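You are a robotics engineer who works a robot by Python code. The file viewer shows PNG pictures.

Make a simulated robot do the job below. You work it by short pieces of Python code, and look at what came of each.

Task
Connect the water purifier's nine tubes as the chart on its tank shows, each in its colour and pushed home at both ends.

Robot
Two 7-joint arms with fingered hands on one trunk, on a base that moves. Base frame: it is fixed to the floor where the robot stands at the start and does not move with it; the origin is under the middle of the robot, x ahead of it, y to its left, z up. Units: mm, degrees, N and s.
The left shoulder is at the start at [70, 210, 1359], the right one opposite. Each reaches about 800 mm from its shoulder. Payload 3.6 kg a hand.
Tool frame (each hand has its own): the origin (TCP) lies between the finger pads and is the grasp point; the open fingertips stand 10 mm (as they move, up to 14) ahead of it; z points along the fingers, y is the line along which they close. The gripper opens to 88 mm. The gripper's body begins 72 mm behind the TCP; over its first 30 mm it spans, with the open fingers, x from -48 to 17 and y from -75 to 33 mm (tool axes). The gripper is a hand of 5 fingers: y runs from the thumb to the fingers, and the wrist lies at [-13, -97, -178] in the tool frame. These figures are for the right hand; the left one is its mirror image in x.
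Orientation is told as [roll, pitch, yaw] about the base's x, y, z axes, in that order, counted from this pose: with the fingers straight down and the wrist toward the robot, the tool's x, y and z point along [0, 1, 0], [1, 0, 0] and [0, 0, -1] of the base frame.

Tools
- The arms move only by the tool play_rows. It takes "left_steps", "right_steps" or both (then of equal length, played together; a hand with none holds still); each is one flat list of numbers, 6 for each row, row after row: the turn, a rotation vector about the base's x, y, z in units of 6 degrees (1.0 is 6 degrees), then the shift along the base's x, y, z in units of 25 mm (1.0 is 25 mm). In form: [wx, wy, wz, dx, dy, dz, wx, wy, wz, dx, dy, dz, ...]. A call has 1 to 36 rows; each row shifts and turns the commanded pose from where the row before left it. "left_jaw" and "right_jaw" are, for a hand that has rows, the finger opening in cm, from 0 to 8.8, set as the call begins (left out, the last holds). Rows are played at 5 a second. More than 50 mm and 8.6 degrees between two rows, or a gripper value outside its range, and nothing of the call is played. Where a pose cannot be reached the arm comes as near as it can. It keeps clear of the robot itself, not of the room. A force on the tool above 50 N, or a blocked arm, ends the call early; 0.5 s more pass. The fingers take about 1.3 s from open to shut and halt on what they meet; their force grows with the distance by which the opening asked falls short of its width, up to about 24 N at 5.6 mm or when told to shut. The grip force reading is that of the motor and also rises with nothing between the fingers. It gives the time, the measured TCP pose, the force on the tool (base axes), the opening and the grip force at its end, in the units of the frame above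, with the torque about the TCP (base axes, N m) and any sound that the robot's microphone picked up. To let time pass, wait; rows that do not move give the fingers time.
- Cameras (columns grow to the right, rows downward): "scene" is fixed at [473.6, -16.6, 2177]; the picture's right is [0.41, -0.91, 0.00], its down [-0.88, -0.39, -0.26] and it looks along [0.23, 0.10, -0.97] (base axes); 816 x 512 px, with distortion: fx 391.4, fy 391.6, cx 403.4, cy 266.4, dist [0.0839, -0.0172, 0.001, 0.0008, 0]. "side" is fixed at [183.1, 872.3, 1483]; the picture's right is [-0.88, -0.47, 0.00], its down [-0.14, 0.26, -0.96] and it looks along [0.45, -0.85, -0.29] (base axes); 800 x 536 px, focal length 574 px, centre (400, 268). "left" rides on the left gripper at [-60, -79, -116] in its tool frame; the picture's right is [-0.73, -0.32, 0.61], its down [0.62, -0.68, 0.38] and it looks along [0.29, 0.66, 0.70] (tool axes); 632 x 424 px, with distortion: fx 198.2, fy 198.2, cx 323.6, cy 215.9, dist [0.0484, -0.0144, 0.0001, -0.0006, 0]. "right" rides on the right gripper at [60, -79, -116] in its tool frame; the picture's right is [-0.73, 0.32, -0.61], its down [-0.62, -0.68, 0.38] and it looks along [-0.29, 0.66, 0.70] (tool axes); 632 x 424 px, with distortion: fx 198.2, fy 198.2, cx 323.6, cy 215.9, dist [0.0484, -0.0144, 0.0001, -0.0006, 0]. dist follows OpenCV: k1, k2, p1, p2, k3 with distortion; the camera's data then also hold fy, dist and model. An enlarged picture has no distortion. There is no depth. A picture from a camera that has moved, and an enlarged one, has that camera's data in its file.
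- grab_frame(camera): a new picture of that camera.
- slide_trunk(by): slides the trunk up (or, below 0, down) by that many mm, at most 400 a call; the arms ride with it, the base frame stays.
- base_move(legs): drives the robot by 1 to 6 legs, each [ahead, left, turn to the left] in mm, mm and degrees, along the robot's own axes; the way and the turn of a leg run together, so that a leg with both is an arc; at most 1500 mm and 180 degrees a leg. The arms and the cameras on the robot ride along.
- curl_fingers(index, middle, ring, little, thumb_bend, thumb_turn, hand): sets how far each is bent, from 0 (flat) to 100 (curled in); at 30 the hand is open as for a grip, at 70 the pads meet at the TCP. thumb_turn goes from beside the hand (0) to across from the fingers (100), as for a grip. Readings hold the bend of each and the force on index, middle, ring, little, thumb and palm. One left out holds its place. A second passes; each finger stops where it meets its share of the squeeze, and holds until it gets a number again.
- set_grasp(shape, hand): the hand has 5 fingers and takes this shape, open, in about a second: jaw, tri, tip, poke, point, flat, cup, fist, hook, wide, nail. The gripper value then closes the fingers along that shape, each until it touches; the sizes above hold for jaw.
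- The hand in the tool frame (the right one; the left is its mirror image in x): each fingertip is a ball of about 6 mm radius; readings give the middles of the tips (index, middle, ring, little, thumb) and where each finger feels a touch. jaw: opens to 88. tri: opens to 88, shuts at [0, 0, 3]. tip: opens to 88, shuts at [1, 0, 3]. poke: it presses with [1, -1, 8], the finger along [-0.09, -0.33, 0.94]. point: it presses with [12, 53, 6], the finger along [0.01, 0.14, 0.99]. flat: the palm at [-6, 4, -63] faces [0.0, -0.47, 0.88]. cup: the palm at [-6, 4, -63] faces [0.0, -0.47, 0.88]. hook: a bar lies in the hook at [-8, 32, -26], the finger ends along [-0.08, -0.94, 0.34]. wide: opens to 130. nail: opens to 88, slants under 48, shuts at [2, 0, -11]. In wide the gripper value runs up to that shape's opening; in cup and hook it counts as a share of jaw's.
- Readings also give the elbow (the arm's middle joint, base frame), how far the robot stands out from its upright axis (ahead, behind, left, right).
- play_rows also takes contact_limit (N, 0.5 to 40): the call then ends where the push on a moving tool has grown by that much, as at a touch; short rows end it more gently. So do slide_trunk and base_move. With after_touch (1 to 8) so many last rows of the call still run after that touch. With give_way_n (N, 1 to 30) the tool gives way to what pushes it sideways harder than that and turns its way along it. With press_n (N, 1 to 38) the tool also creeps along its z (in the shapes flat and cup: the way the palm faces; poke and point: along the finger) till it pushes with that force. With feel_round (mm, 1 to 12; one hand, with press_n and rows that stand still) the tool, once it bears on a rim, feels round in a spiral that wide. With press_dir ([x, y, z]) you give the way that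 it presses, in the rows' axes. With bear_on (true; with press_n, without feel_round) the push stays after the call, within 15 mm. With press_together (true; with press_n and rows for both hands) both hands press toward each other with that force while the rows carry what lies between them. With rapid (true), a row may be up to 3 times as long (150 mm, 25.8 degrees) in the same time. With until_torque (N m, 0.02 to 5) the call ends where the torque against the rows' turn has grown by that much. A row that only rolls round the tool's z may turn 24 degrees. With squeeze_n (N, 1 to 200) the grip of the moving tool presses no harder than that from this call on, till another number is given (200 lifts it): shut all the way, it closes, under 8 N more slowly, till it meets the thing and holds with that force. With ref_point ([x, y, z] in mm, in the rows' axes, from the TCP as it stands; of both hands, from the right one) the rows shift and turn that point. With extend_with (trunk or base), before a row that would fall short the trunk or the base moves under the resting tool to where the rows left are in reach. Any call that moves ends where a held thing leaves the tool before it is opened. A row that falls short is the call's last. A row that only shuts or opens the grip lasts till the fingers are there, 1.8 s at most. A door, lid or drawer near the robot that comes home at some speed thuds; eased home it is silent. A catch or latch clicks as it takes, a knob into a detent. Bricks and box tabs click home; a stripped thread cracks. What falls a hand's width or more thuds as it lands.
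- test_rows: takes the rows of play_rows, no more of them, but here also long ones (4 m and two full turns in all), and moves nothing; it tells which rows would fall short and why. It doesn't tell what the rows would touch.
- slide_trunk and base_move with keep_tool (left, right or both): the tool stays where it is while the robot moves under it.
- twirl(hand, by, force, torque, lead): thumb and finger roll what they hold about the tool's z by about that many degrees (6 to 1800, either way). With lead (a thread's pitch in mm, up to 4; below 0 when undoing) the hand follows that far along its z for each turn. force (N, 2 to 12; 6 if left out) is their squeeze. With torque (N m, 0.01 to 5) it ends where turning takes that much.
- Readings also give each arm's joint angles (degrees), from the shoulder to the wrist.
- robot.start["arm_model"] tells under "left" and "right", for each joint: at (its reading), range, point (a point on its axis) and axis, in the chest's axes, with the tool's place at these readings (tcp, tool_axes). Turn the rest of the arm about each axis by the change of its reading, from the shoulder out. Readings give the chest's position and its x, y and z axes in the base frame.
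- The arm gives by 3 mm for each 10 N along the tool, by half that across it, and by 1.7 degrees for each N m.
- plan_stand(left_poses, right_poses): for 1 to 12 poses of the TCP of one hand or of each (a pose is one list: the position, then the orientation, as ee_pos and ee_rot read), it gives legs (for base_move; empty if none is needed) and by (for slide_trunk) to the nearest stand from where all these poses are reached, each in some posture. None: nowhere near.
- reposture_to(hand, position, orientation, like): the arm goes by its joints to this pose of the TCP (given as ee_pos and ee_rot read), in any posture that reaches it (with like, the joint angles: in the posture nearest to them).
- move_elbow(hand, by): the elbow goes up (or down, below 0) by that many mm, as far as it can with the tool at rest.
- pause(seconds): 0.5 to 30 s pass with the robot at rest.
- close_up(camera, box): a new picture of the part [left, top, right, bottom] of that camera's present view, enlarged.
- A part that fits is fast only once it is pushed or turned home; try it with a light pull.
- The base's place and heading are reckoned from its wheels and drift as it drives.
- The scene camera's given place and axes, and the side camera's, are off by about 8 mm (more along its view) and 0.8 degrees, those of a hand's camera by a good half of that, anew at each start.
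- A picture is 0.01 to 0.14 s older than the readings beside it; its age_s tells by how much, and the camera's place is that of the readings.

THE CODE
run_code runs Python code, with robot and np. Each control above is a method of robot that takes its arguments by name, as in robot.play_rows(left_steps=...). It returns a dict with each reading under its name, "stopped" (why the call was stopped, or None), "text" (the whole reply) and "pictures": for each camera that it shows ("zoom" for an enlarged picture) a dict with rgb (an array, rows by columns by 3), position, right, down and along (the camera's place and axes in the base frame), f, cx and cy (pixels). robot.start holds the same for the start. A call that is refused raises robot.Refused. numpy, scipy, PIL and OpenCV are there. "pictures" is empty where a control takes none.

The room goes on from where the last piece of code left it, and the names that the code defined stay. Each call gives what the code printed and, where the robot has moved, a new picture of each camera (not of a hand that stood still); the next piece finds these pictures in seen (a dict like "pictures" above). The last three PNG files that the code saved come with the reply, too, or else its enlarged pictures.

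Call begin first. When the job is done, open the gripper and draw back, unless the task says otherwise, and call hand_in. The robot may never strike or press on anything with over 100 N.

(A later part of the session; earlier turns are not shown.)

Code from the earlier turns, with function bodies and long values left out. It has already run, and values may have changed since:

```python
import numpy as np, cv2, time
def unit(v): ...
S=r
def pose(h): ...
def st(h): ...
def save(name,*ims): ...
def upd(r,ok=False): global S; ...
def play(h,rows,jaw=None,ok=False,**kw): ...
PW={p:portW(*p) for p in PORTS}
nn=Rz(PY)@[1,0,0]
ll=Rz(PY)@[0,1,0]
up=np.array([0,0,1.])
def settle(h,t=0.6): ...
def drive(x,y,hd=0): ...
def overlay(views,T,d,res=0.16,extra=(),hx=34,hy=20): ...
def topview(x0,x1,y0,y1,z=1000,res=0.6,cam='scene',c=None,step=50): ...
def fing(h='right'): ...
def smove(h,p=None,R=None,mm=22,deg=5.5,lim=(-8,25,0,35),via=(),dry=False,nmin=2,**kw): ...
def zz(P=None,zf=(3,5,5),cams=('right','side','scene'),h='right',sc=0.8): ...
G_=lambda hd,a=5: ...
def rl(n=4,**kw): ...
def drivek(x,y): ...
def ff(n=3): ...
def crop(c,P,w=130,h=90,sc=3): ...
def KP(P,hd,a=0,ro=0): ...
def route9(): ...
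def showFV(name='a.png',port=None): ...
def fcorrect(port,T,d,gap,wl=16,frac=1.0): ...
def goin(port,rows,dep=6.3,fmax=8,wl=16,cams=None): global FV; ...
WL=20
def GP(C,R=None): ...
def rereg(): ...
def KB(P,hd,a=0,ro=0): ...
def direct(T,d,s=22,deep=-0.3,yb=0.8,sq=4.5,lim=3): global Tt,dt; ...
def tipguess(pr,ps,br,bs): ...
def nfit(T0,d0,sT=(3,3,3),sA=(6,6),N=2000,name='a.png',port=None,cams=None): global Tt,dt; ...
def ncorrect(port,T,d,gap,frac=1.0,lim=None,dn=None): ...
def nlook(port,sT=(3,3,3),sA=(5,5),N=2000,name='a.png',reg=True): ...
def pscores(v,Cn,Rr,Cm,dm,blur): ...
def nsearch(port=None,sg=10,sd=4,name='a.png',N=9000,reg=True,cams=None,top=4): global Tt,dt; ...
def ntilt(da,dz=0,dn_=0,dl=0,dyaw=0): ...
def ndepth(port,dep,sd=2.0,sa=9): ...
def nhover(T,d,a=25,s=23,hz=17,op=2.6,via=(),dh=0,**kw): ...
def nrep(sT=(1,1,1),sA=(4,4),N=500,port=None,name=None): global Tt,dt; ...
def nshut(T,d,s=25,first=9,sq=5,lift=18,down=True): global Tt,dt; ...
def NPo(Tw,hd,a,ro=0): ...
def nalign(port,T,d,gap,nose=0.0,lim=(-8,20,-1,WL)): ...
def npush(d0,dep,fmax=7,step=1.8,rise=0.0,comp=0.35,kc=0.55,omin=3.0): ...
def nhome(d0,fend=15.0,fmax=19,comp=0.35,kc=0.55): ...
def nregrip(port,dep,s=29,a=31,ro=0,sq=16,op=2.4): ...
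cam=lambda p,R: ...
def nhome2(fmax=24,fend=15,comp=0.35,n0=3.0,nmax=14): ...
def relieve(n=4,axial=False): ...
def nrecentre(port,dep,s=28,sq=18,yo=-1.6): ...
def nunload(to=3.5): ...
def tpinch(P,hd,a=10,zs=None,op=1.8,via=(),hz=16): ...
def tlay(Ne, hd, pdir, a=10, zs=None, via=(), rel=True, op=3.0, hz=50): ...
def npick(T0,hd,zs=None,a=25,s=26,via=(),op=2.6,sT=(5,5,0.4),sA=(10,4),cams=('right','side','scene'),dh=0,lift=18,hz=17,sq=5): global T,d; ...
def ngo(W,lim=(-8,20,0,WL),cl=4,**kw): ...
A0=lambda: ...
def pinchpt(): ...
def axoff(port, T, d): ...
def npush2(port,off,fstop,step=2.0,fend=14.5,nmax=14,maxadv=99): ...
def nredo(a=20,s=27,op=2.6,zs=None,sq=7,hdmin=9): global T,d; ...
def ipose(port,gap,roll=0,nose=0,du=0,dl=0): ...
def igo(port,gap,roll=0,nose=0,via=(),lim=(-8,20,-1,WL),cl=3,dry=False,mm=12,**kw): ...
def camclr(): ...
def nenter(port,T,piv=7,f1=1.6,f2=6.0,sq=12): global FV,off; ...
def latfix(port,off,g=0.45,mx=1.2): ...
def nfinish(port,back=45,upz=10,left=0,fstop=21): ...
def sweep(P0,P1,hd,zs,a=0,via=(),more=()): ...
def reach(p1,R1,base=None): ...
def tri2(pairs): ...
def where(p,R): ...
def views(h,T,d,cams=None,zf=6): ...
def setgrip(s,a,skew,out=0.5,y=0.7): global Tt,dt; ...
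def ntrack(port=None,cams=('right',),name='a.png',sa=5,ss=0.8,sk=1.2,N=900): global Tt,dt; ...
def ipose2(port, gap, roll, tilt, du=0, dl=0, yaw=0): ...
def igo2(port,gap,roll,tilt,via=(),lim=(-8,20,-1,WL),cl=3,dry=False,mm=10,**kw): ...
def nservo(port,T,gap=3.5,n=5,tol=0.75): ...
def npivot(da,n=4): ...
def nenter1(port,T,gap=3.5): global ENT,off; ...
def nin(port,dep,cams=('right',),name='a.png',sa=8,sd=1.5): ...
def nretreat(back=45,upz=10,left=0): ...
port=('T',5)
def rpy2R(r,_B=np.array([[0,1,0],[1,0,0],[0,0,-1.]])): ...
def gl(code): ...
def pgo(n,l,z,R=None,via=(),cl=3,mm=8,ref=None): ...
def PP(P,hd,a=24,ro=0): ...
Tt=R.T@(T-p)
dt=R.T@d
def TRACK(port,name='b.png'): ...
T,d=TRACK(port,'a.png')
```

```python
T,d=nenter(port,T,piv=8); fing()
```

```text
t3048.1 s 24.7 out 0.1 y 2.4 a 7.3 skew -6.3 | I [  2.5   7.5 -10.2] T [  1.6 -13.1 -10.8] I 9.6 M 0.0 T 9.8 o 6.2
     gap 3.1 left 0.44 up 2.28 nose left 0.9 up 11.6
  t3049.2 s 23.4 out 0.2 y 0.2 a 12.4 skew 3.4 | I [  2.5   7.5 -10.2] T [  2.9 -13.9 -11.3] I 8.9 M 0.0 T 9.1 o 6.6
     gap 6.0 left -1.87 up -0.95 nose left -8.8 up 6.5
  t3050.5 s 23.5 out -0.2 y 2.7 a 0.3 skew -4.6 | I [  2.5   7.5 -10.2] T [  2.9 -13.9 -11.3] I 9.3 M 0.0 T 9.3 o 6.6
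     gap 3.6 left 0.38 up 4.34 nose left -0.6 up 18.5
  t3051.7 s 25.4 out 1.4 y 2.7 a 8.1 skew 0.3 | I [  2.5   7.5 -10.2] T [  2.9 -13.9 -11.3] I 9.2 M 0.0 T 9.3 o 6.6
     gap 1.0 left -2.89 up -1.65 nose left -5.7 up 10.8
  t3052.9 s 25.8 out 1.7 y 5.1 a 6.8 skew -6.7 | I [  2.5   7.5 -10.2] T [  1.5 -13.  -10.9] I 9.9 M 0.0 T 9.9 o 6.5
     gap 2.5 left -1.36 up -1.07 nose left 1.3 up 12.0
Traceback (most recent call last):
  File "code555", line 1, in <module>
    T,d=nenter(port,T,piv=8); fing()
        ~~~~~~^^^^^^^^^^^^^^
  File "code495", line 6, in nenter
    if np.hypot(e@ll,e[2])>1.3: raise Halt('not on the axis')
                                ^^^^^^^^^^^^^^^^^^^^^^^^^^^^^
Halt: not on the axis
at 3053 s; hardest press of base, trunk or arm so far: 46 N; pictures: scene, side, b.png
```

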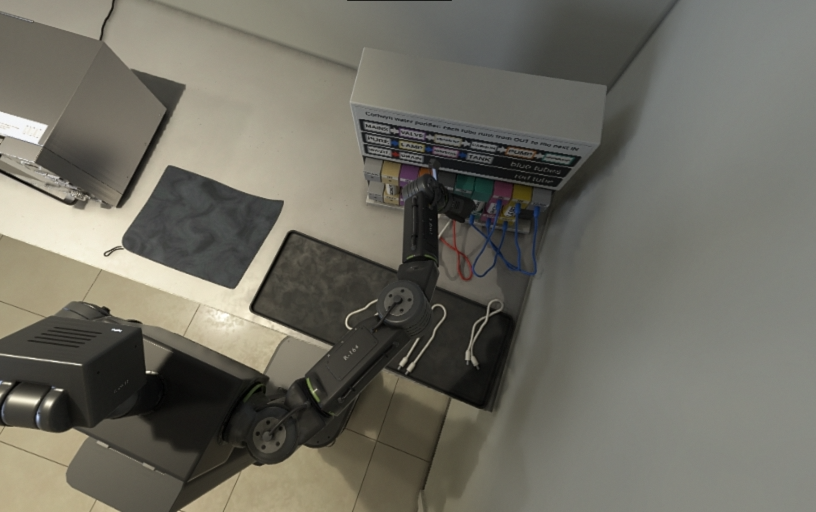

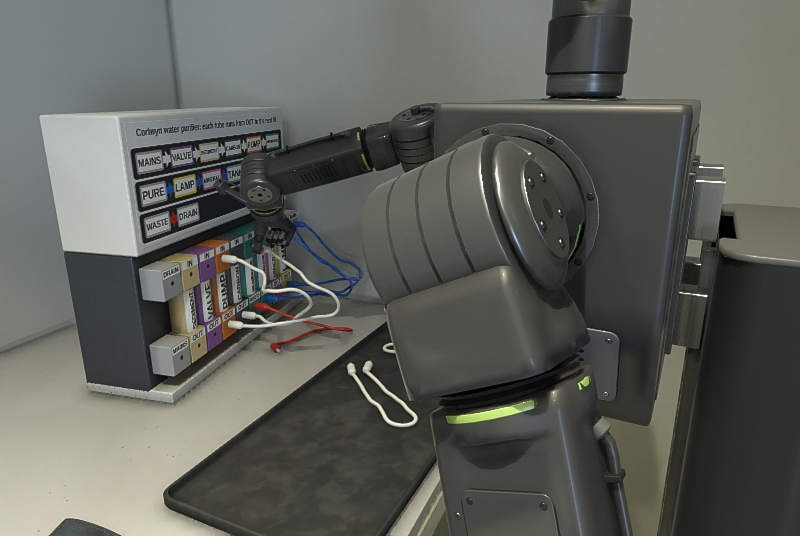

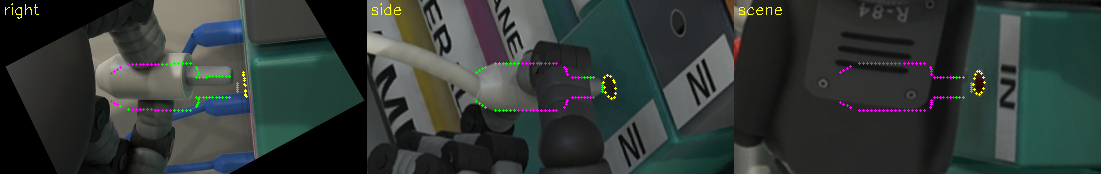

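```python
setgrip(24.7,12,-5.3,out=0.0,y=1.4); Tt0,dt0=Tt.copy(),dt.copy()
igo2(port,11,0,19,mm=6); 
def avgfit(port,n=5,**kw):
    global Tt,dt
    import io,contextlib
    A,B=Tt.copy(),dt.copy(); L=[]
    for k in range(n):
        Tt,dt=A.copy(),B.copy()
        with contextlib.redirect_stdout(io.StringIO()): nrep((0.7,0.7,0.7),(2.5,2.5),400,**kw)
        L.append(np.r_[Tt,dt])
    L=np.array(L); m=np.median(L,axis=0); Tt,dt=m[:3],unit(m[3:]); p,R=pose('right'); T_,d_=p+R@Tt,R@dt; e=T_-PW[port]
    print('  spread',np.ptp(L[:,:3],axis=0),'Tt',Tt,'a %.1f skew %.1f | gap %.1f left %.2f up %.2f nose left %.1f up %.1f'%(A0(),np.degrees(np.arcsin(dt[1])),-e@nn,e@ll,e[2],np.degrees(np.arcsin(d_@ll)),np.degrees(np.arcsin(d_[2]))))
    return T_,d_
def showp(port,name='a.png',res=0.15):
    p,R=pose('right'); T_,d_=p+R@Tt,R@dt; ring=[PW[port]+3.5*(ll*np.cos(q)+up*np.sin(q)) for q in np.arange(0,6.28,0.5)]
    save(name,overlay(views('right',T_,d_),T_,d_,res=res,hx=42,hy=20,extra=ring)); return T_,d_
print(Tt0); T,d=avgfit(port); showp(port); fing()
```

```text
cam clr -10 col 3.35 up 254 | wrist clr 43 col 2.97 up 280 | base clr 36 col 3.84 up 226 | thumb clr 31 col 4.33 up 163
[26.06 -3.63 -5.44]
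  spread [1.06 3.5  1.17] Tt [26.47 -2.81 -7.41] a 6.8 skew -5.9 | gap 12.1 left -0.22 up 1.16 nose left 0.5 up 12.1
  tips [[2.5, 7.5, -10.2], [-7.3, -2.1, -49.6], [1.5, -13.0, -10.9]] touch [[2.4, 4.6, -10.1], [0.7, -8.9, -11.6]] f [9.8, 0.0, 0.0, 0.0, 9.9, 0.1] open 6.5 grip 8.7 t 3054.3
at 3054 s; hardest press of base, trunk or arm so far: 46 N; pictures: scene, right, side, a.png
```

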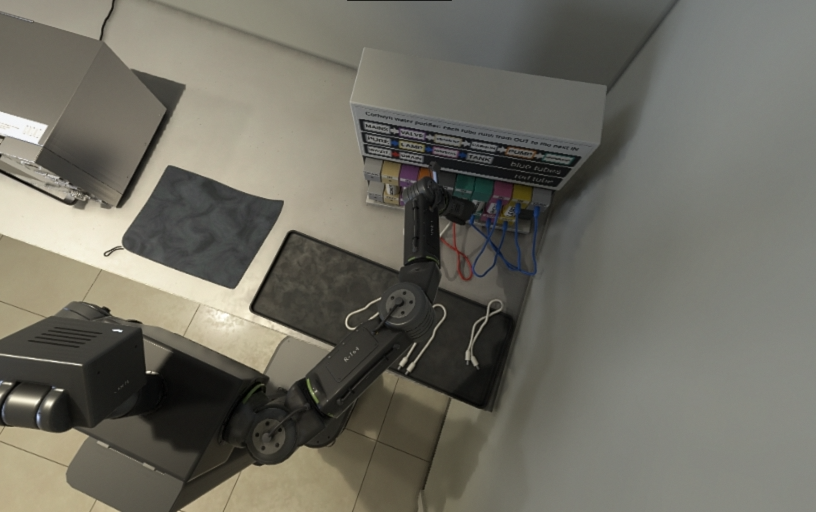

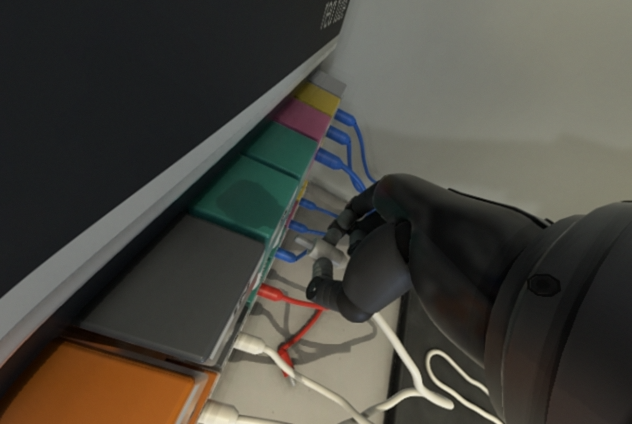

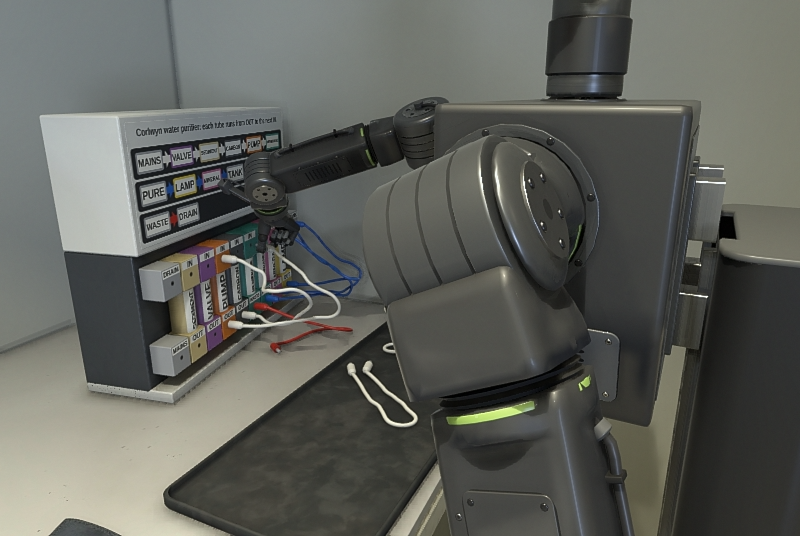

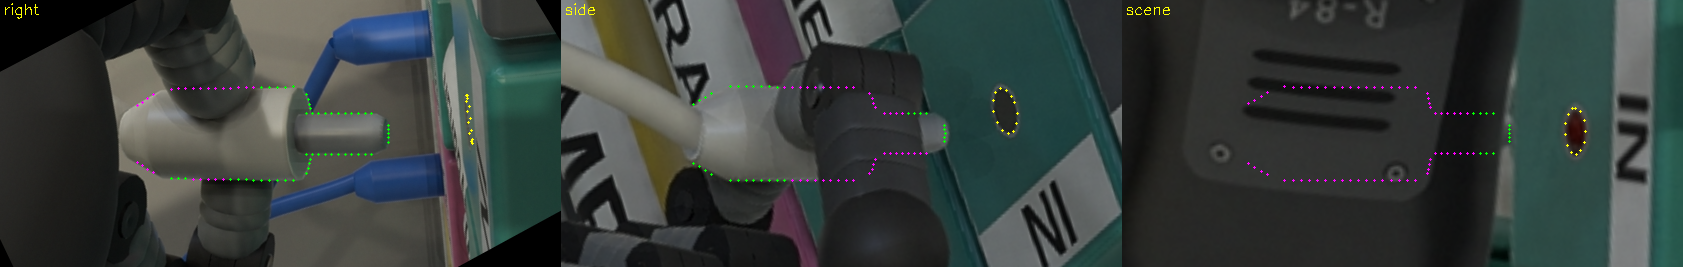

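```python
CAMS=('right','side')
T,d=avgfit(port); T,d=avgfit(port); showp(port)
```

```text
spread [0.01 0.01 0.04] Tt [26.57 -3.26 -8.21] a 5.3 skew -6.6 | gap 12.2 left 0.25 up 1.95 nose left 1.3 up 13.5
  spread [0.28 0.8  1.23] Tt [26.37 -2.72 -7.37] a 6.9 skew -5.7 | gap 12.2 left -0.30 up 1.09 nose left 0.3 up 12.0
at 3054 s; hardest press of base, trunk or arm so far: 46 N; pictures: a.png
```

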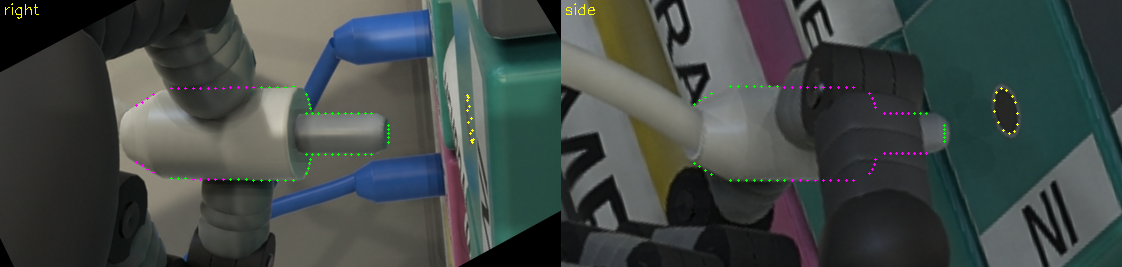

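```python
Tt=np.array([26.47,-3.0,-7.8]); a_,k_=np.radians([6,-6]); dt=np.array([np.cos(a_)*np.cos(k_),np.sin(k_),np.sin(a_)*np.cos(k_)])
def KIN(port,name=None):
    p,R=pose('right'); T_,d_=p+R@Tt,R@dt; e=T_-PW[port]; print('  kin gap %.1f left %.2f up %.2f'%(-e@nn,e@ll,e[2]),ff()); return T_,d_
TRACK=KIN
T,d=KIN(port); T,d=nservo(port,T,3.0,tol=0.5); showp(port,'b.png')
nenter1(port,T,3.0); fing(); T,d=nin(port,4,cams=('right','side'))
```

```text
kin gap 12.2 left -0.02 up 1.54 I 9.8 M 0.0 T 9.9 o 6.5
  kin gap 4.1 left 1.19 up 2.44 I 9.7 M 0.1 T 9.8 o 6.6
  kin gap 3.6 left -1.27 up 0.74 I 9.8 M 0.0 T 9.8 o 6.6
  kin gap 3.8 left -0.72 up 0.74 I 9.9 M 0.0 T 10.0 o 6.6
  kin gap 1.6 left 0.76 up -0.76 I 9.8 M 0.1 T 9.9 o 6.6
  kin gap 1.6 left 0.76 up -0.66 I 9.7 M 0.0 T 9.8 o 6.6
  kin gap 3.4 left -0.80 up -0.16 I 9.8 M 0.0 T 9.9 o 6.6
  kin gap 3.2 left -0.43 up -0.16 I 9.8 M 0.1 T 9.9 o 6.6
  off [2.68 0.46] cur [ 2.42 -4.98] cam 10.4
  dep 0.3 (l-0.7 u-6.2) [-0.47 -0.11 -0.37] I 9.8 M 0.0 T 10.0 o 6.6 cam 6.9
  dep 1.3 (l1.0 u-6.0) [-0.01  0.08 -0.13] I 9.7 M 0.1 T 9.8 o 6.6 cam 5.9
  dep 2.7 (l0.2 u-4.7) [-1.25 -0.06 -0.85] I 9.9 M 0.1 T 9.5 o 6.6 cam 4.5
  dep 2.5 (l-0.6 u-4.1) [-2.24  0.08 -1.36] I 9.7 M 0.1 T 10.0 o 6.5 cam 4.3
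  dep 3.6 (l-1.5 u-3.0) [-2.63  0.37 -1.73] I 9.8 M 0.0 T 9.6 o 6.5 cam 3.3
  dep 3.2 (l-0.3 u-1.1) [-2.79 -0.47 -1.98] I 10.0 M 0.1 T 9.1 o 6.5 cam 3.6
  tips [[2.5, 7.5, -10.2], [-7.3, -2.1, -49.6], [0.7, -12.7, -10.6]] touch [[2.5, 5.0, -9.2], [1.5, -9.0, -11.2]] f [9.6, 0.0, 0.0, 0.1, 9.7, 0.0] open 6.5 grip 8.3 t 3069.2
  depth 4.0 nose left -0.4 up -1.1 | pinch n -20.3 l 1.4 u 0.4 | off [ 1.06 -0.11] [-3.15  0.36 -2.35]
at 3069 s; hardest press of base, trunk or arm so far: 46 N; pictures: scene, right, side, b.png, a.png
```

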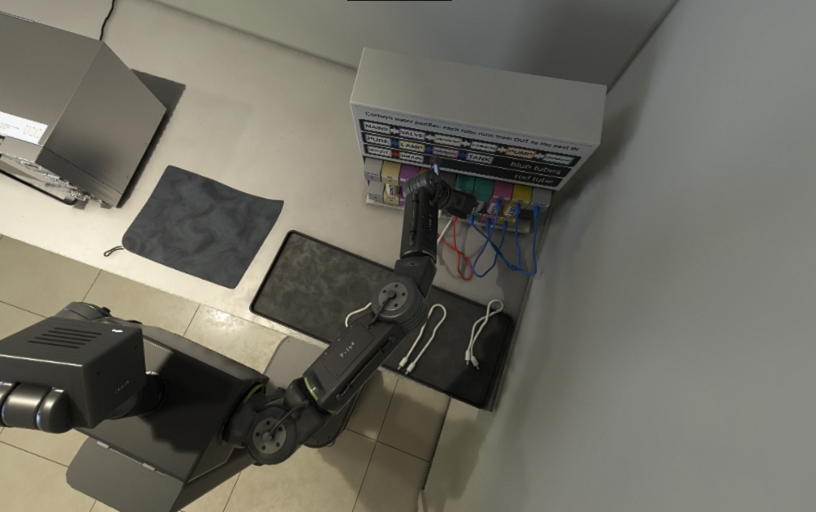

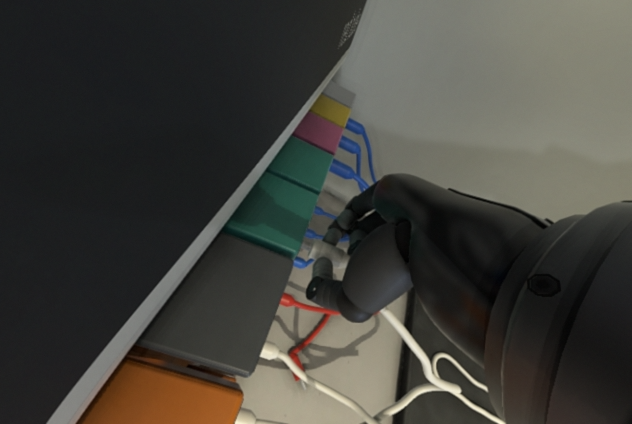

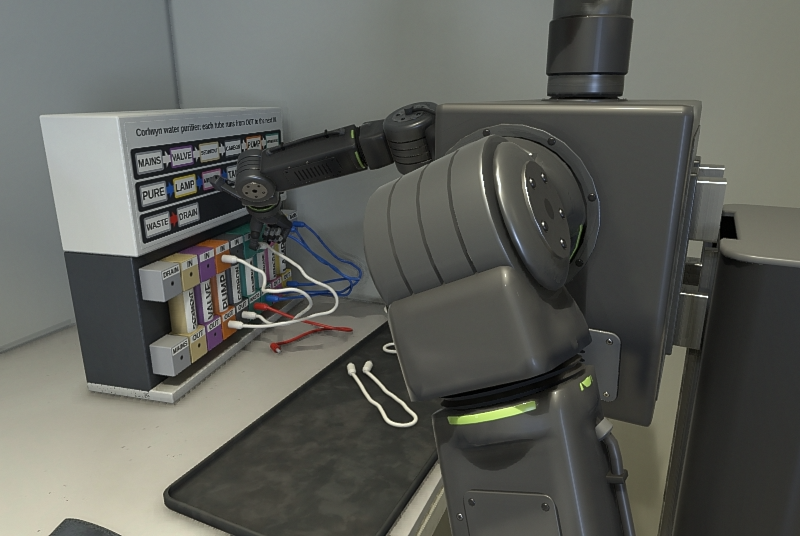

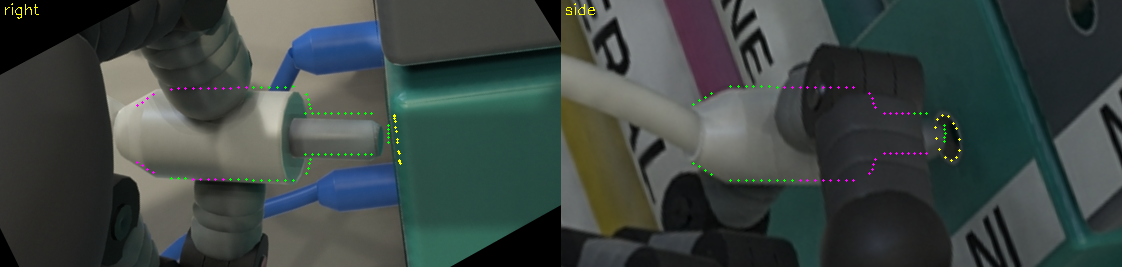

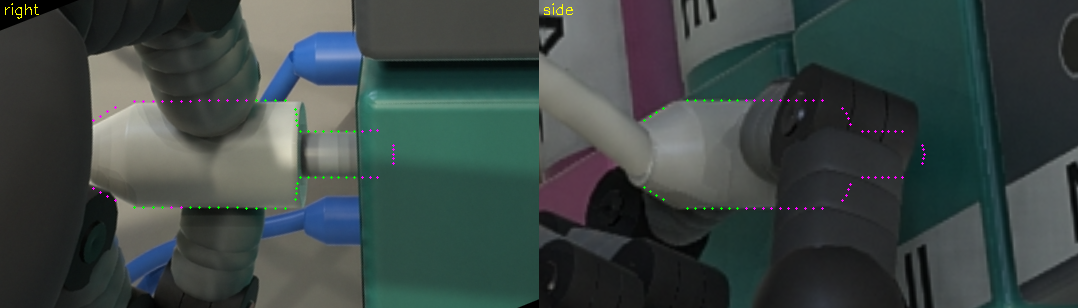

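```python
off=np.array([1.7,-0.1]); npivot(9); play('right',[[0]*6]*3,0,squeeze_n=12); print(npush2(port,off,6.5,step=1.6,maxadv=4),camclr())
T,d=nin(port,6,cams=('right','side')); fing()
```

```text
pivot F [-1.51 -0.17 -2.71] I 9.5 M 0.0 T 9.1 o 6.4 [9.5, 0.0, 0.1, 0.0, 9.1, 0.0] tilt 27.9
c1.6 n-18.3 (l-2.3 u0.4) Fn -4.3 Fl -0.9 Fu -2.7 I 11.2 M 0.0 T 10.2 o 6.2
c3.2 n-15.8 (l1.7 u1.7) Fn -3.6 Fl -1.1 Fu -2.9 I 12.3 M 0.0 T 10.8 o 6.3
c4.8 n-15.9 (l1.0 u0.8) Fn -6.4 Fl -0.4 Fu -2.0 I 12.6 M 0.0 T 11.8 o 6.4
c6.4 n-15.7 (l-3.0 u0.1) Fn -8.0 Fl -2.1 Fu -2.5 I 14.2 M 0.0 T 12.0 o 6.2
force [14.2, 0.0, 0.0, 0.1, 12.0, 0.0]
force 21.431389795687323
  depth 8.3 nose left 3.1 up 1.6 | pinch n -15.7 l -1.3 u 0.0 | off [0.25 0.45] [-8.01 -2.12 -2.45]
  tips [[6.8, 8.5, -9.3], [-7.3, -2.1, -49.6], [2.2, -11.6, -12.1]] touch [[6.6, 5.4, -8.5], [3.1, -8.5, -10.9]] f [14.2, 0.0, 0.0, 0.1, 12.0, 0.0] open 6.2 grip 12.0 t 3075.0
at 3075 s; hardest press of base, trunk or arm so far: 46 N; pictures: scene, right, side, a.png
```

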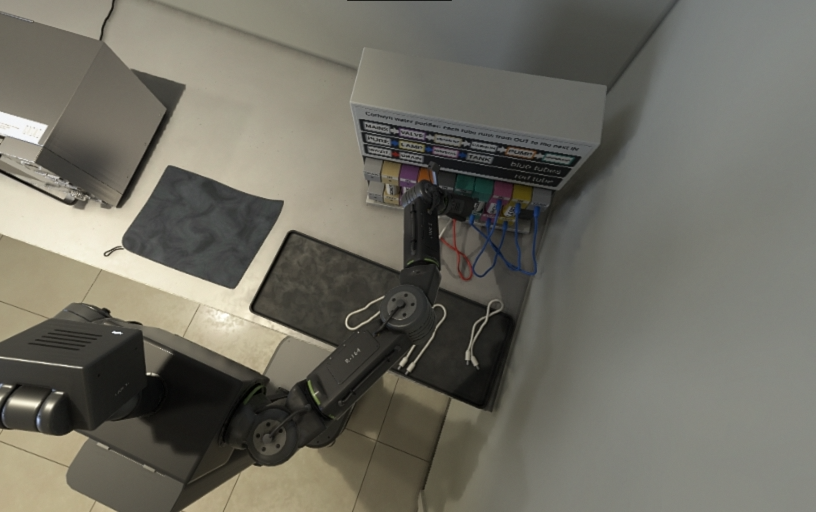

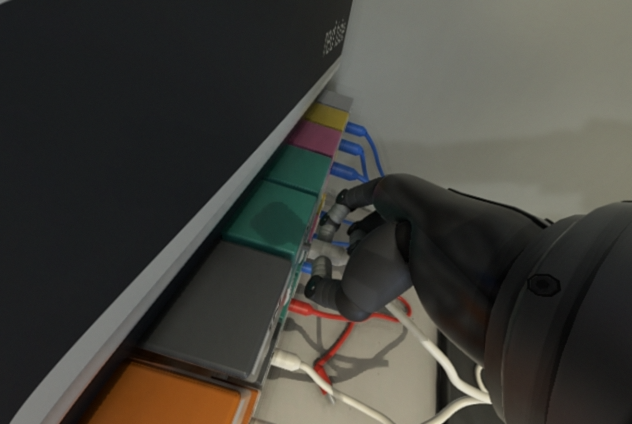

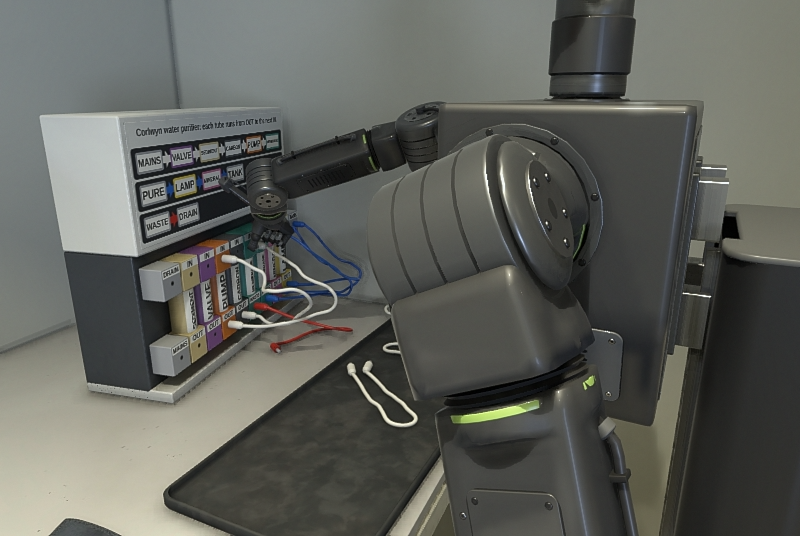

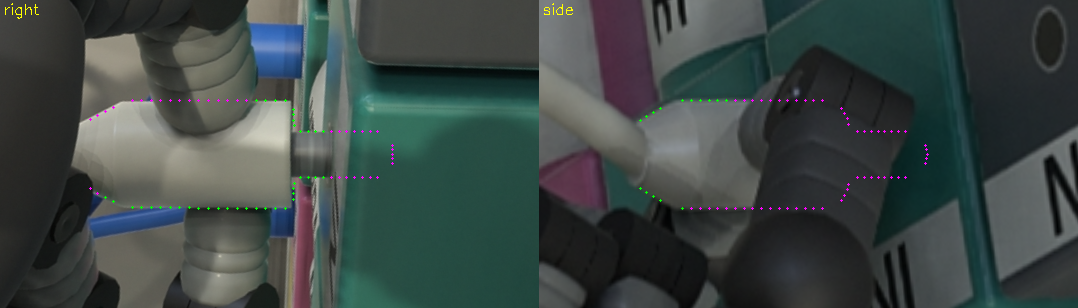

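```python
off=np.array([0.5,0.2]); CAMS=('right','side','scene'); print(nfinish(port,back=45,upz=10,left=0))
```

```text
>> heard: snap
c2.0 n-13.9 (l0.9 u-0.6) Fn -6.8 Fl -0.4 Fu -1.0 I 20.8 M 0.0 T 20.2 o 6.4
c4.0 n-14.7 (l1.5 u0.5) Fn -8.8 Fl 0.6 Fu -1.8 I 20.4 M 0.0 T 21.0 o 6.3
c6.0 n-13.0 (l1.3 u0.1) Fn -11.6 Fl 1.0 Fu -1.6 I 20.3 M 0.1 T 21.3 o 6.3
c8.0 n-8.2 (l-0.3 u0.5) Fn -10.0 Fl 1.6 Fu -2.5 I 19.5 M 0.1 T 21.4 o 6.5 SNAP
c10.0 n-8.9 (l1.3 u-0.7) Fn -13.1 Fl 2.7 Fu -2.8 I 19.3 M 0.1 T 22.0 o 6.5
c12.0 n-8.8 (l-0.8 u1.4) Fn -16.7 Fl 4.0 Fu -4.2 I 18.0 M 0.1 T 21.6 o 6.4
home [18.0, 0.1, 0.0, 0.0, 21.6, 0.0]
  unloaded [-2.37  0.19  0.32]
  tips [[1.6, 16.8, -11.2], [-7.4, -2.9, -39.8], [0.0, -17.6, -12.3]] touch [[-8.2, 1.0, -20.0]] f [0.0, 3.2, 0.1, 0.0, 0.1, 0.1] open 20.8 grip 0.1 t 3084.9
reloc: too few holes 0
fit T [ 968.88   12.62 1190.17] d [0.97 0.22 0.04] yaw 12.7 pitch 2.1 ['right 40/40/75', 'side 42/42/71', 'scene 29/31/71']
('T', 5) depth 13.22
home
at 3089 s; hardest press of base, trunk or arm so far: 46 N; pictures: scene, right, side, b.png, a.png
```

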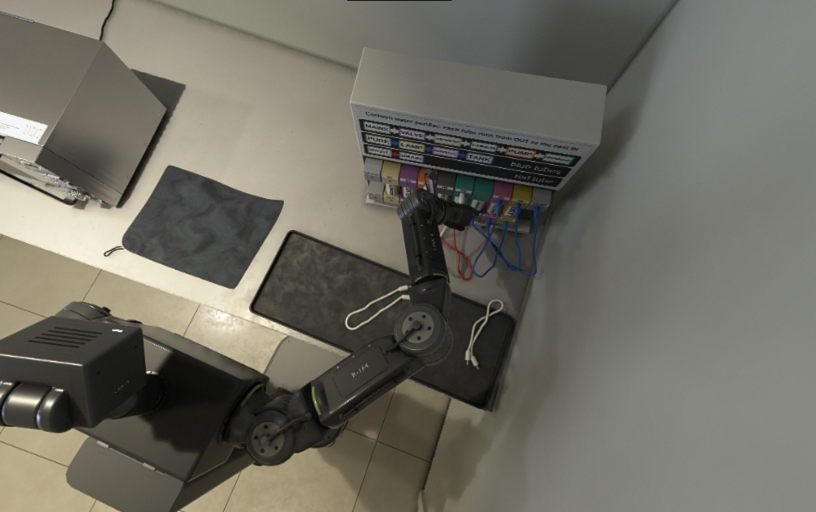

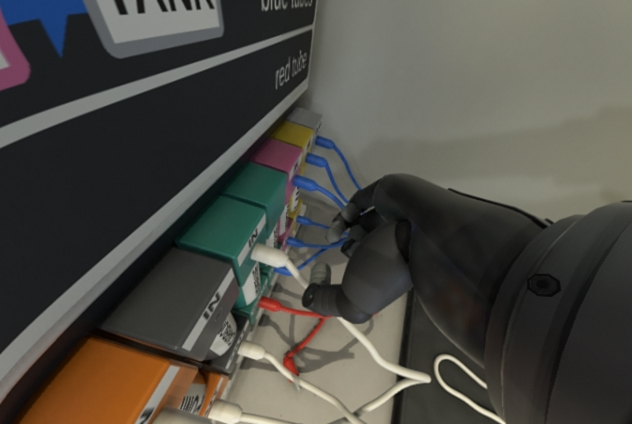

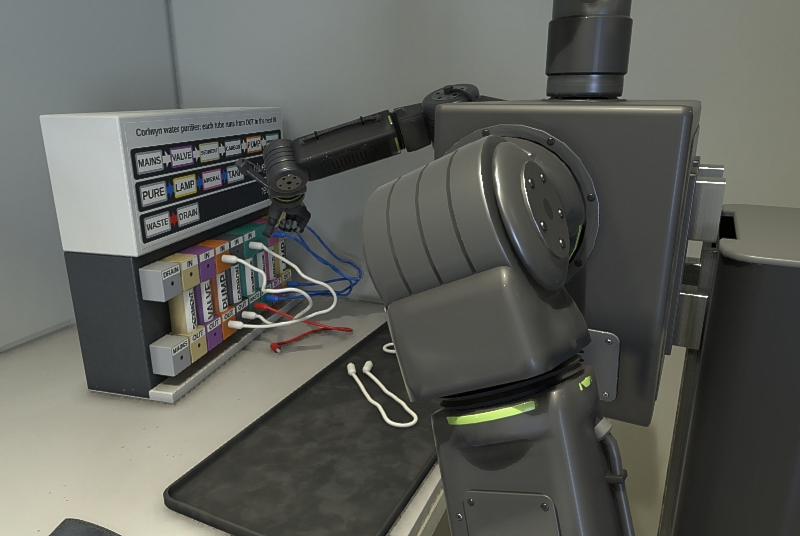

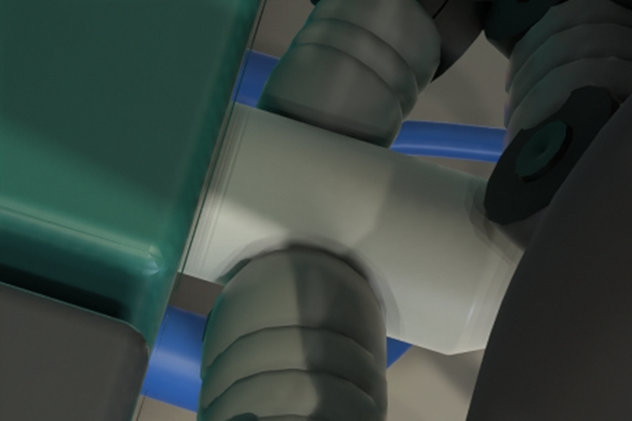

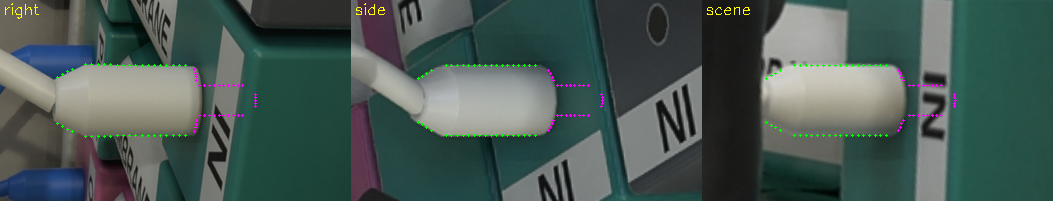

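```python
p,R=pose('right'); smove('right',[760,40,1270],G_(25,24),via=[(p+[-30,0,35],R)],mm=20,lim=(-8,20,0,WL),contact_limit=4); settle('right',0.5); rl(srch=9); st('right')
setgrip(26,20,-3)
for prt in (('B',2),('B',1),('B',0),('T',4),('T',1),('T',0)):
    for dy in (200,260,336):
        for cz in (1399,1320):
            o=[]
            for gap in (40,-13):
                p1,R1=ipose2(prt,gap,0,28 if prt[0]=='B' else 24); o.append(reach(p1,R1,[224,PW[prt][1]+dy,0,cz])[:42])
            print(prt,dy,cz,o)
save('a.png',topview(430,960,-280,420,res=0.7))
```

```text
reloc [('T2', 0.96), ('T4', 0.81), ('B2', 0.96), ('B1', 0.98)] change [ 2.19 -1.06 -0.03 -0.  ] rms 0.05
right t 3096.3 p [761.5, 39.2, 1271.2] rot [24.1, -0.1, -65.0] F [-0.2, 0.2, 0.5] M [0.01, 0.01, 0.01] open 20.8 grip 0.1 
   q [123.2, 59.7, -124.2, 118.8, 58.1, -80.9, 133.8] elbow [444.5, -116.3, 1480.1]
('B', 2) 200 1399 ['mg 7 q [86, 22, -125, 75, 50, -72, 165] E ', 'mg 16 q [84, 12, -127, 54, 59, -65, 155] E']
('B', 2) 200 1320 ['mg 8 q [101, 23, -131, 83, 60, -73, 164] E', 'mg 14 q [98, 14, -133, 65, 68, -67, 155] E']
('B', 2) 260 1399 ['mg 11 q [85, 31, -122, 77, 45, -70, 160] E', 'mg 19 q [84, 20, -124, 57, 54, -62, 152] E']
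('B', 2) 260 1320 ['mg 11 q [102, 30, -134, 85, 57, -69, 161] ', 'mg 16 q [97, 23, -131, 67, 63, -65, 152] E']
('B', 2) 336 1399 ['mg 17 q [84, 40, -119, 76, 42, -64, 154] E', 'mg 24 q [83, 29, -122, 56, 51, -57, 146] E']
('B', 2) 336 1320 ['mg 15 q [100, 41, -129, 84, 51, -66, 152] ', 'mg 19 q [95, 33, -126, 67, 57, -62, 144] E']
('B', 1) 200 1399 ['mg 6 q [87, 23, -125, 78, 49, -74, 166] E ', 'mg 14 q [85, 14, -127, 59, 57, -66, 158] E']
('B', 1) 200 1320 ['mg 6 q [101, 24, -131, 87, 59, -74, 166] E', 'mg 13 q [99, 15, -133, 69, 66, -68, 157] E']
('B', 1) 260 1399 ['mg 10 q [85, 32, -122, 80, 44, -71, 162] E', 'mg 17 q [84, 22, -124, 62, 52, -64, 154] E']
('B', 1) 260 1320 ['mg 9 q [103, 31, -134, 89, 56, -70, 163] E', 'mg 15 q [98, 24, -131, 71, 61, -66, 154] E']
('B', 1) 336 1399 ['mg 16 q [84, 42, -120, 79, 41, -65, 155] E', 'mg 23 q [83, 31, -122, 61, 49, -58, 149] E']
('B', 1) 336 1320 ['mg 14 q [101, 43, -130, 88, 50, -67, 154] ', 'mg 18 q [96, 34, -126, 71, 56, -63, 146] E']
('B', 0) 200 1399 ['mg 4 q [85, 25, -121, 81, 46, -77, 166] E ', 'mg 12 q [86, 15, -127, 63, 56, -68, 160] E']
('B', 0) 200 1320 ['mg 5 q [102, 25, -131, 90, 59, -75, 167] E', 'mg 12 q [100, 16, -133, 73, 65, -69, 159] ']
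('B', 0) 260 1399 ['mg 9 q [86, 33, -122, 83, 43, -72, 163] E ', 'mg 15 q [85, 24, -124, 66, 51, -65, 157] E']
('B', 0) 260 1320 ['mg 8 q [104, 32, -134, 92, 55, -71, 164] E', 'mg 14 q [99, 25, -132, 75, 60, -67, 156] E']
('B', 0) 336 1399 ['mg 15 q [84, 43, -120, 82, 39, -66, 157] E', 'mg 21 q [84, 33, -122, 65, 48, -60, 151] E']
('B', 0) 336 1320 ['mg 13 q [101, 44, -131, 91, 49, -68, 155] ', 'mg 17 q [97, 36, -127, 75, 54, -64, 148] E']
('T', 4) 200 1399 ['mg 11 q [109, 18, -136, 77, 75, -70, 153] ', 'mg 12 q [102, 10, -135, 55, 80, -68, 141] ']
('T', 4) 200 1320 ['mg 9 q [119, 17, -138, 78, 83, -72, 146] E', 'mg 10 q [112, 10, -137, 57, 87, -71, 135] ']
('T', 4) 260 1399 ['mg 11 q [109, 27, -136, 79, 70, -69, 149] ', 'mg 14 q [102, 18, -133, 59, 76, -66, 138] ']
('T', 4) 260 1320 ['mg 9 q [120, 26, -138, 80, 78, -71, 142] E', 'mg 11 q [112, 18, -136, 60, 83, -69, 132] ']
('T', 4) 336 1399 ['mg 15 q [107, 37, -132, 78, 64, -66, 141] ', 'mg 18 q [101, 28, -129, 58, 70, -63, 131] ']
('T', 4) 336 1320 ['mg 11 q [118, 36, -136, 80, 73, -69, 135] ', 'mg 14 q [111, 27, -132, 60, 78, -67, 126] ']
('T', 1) 200 1399 ['mg 8 q [112, 21, -137, 87, 73, -73, 159] E', 'mg 11 q [106, 14, -135, 69, 77, -70, 149] ']
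('T', 1) 200 1320 ['mg 7 q [123, 21, -138, 89, 81, -74, 152] E', 'mg 8 q [116, 14, -136, 71, 85, -73, 143] E']
('T', 1) 260 1399 ['mg 10 q [112, 30, -137, 89, 67, -71, 154] ', 'mg 13 q [106, 23, -134, 72, 72, -68, 145] ']
('T', 1) 260 1320 ['mg 8 q [123, 30, -139, 90, 76, -73, 148] E', 'mg 10 q [116, 23, -136, 73, 80, -71, 139] ']
('T', 1) 336 1399 ['mg 12 q [110, 42, -134, 88, 61, -69, 146] ', 'mg 15 q [104, 33, -130, 71, 66, -66, 138] ']
('T', 1) 336 1320 ['mg 9 q [123, 41, -138, 90, 70, -71, 139] E', 'mg 12 q [115, 33, -133, 73, 74, -69, 132] ']
('T', 0) 200 1399 ['mg 8 q [113, 22, -137, 90, 72, -73, 161] E', 'mg 10 q [107, 16, -135, 73, 76, -71, 151] ']
('T', 0) 200 1320 ['mg 6 q [124, 22, -138, 92, 81, -75, 154] E', 'mg 8 q [117, 15, -136, 74, 84, -73, 145] E']
('T', 0) 260 1399 ['mg 9 q [113, 31, -137, 92, 66, -72, 156] E', 'mg 12 q [107, 24, -134, 76, 71, -69, 147] ']
('T', 0) 260 1320 ['mg 8 q [124, 31, -139, 94, 76, -73, 149] E', 'mg 10 q [118, 24, -136, 77, 79, -71, 141] ']
('T', 0) 336 1399 ['mg 11 q [111, 43, -135, 91, 60, -70, 147] ', 'mg 14 q [105, 35, -130, 75, 65, -67, 140] ']
('T', 0) 336 1320 ['mg 9 q [-56, 138, 42, 93, 70, -72, 141] E ', 'mg 11 q [116, 34, -134, 77, 73, -70, 134] ']
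at 3096 s; hardest press of base, trunk or arm so far: 46 N; pictures: scene, right, side, a.png
```

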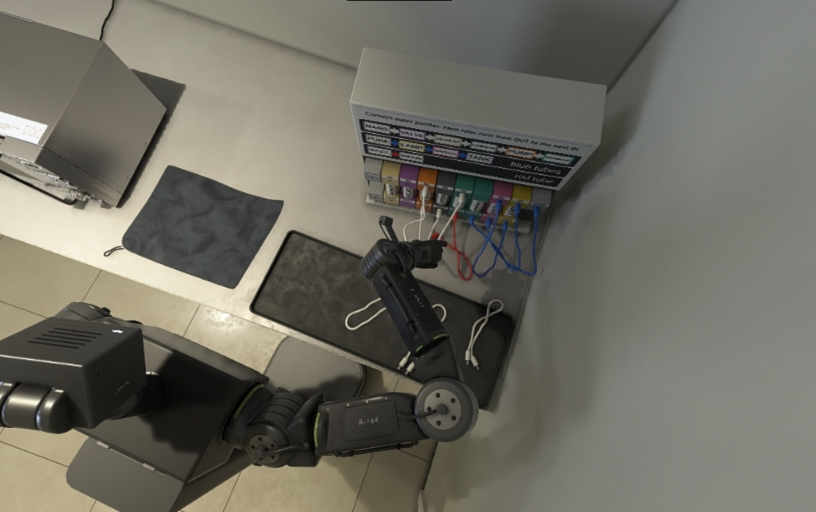

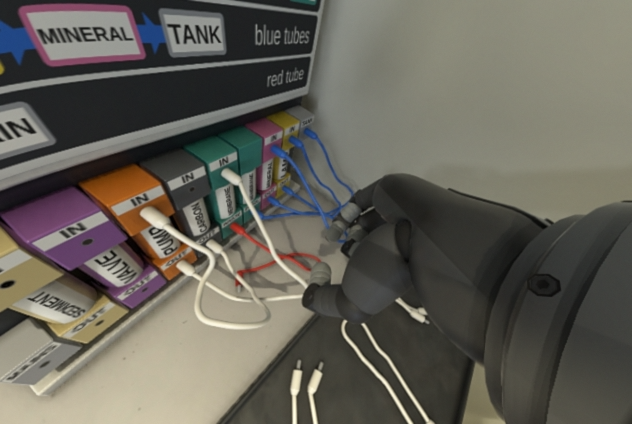

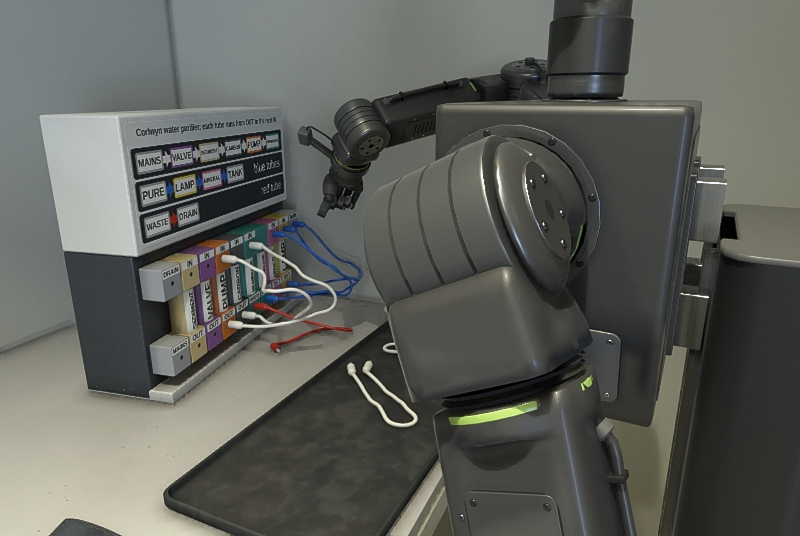

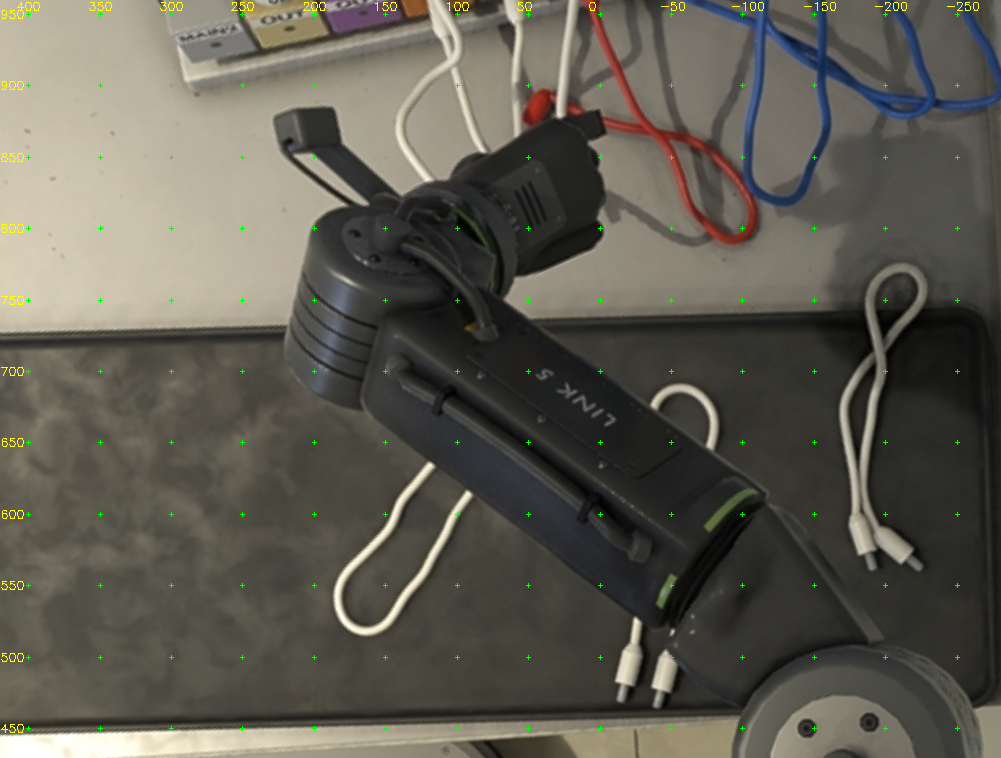

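```python
drive(200,490); upd(robot.slide_trunk(by=-60)); rereg(); st('right'); print(S['chest position'])
save('a.png',topview(430,900,-280,420,res=0.7))
save('b.png',*zz([680,50,1000],zf=(4,6,6),sc=0.95))
```

```text
base [196.2, 489.8, -0.8]
reloc [('T0', 0.98), ('T1', 0.98), ('T4', 0.78), ('B0', 0.99), ('B1', 0.98), ('B2', 0.98)] change [-0.79 -2.84 -1.53 -0.07] rms 0.08
reloc [('B0', 0.99)] change [-0.07  0.   -0.05  0.  ] rms 0.00
right t 3100.0 p [736.5, 179.2, 1211.0] rot [24.0, -0.1, -65.2] F [0.3, -0.3, -0.2] M [0.0, 0.02, -0.01] open 20.8 grip 0.0 
   q [123.4, 59.7, -124.5, 118.9, 58.1, -80.8, 134.0] elbow [423.2, 20.5, 1420.5]
[201.7, 488.2, 1338.8]
at 3100 s; hardest press of base, trunk or arm so far: 46 N; pictures: scene, right, left, side, a.png, b.png
```

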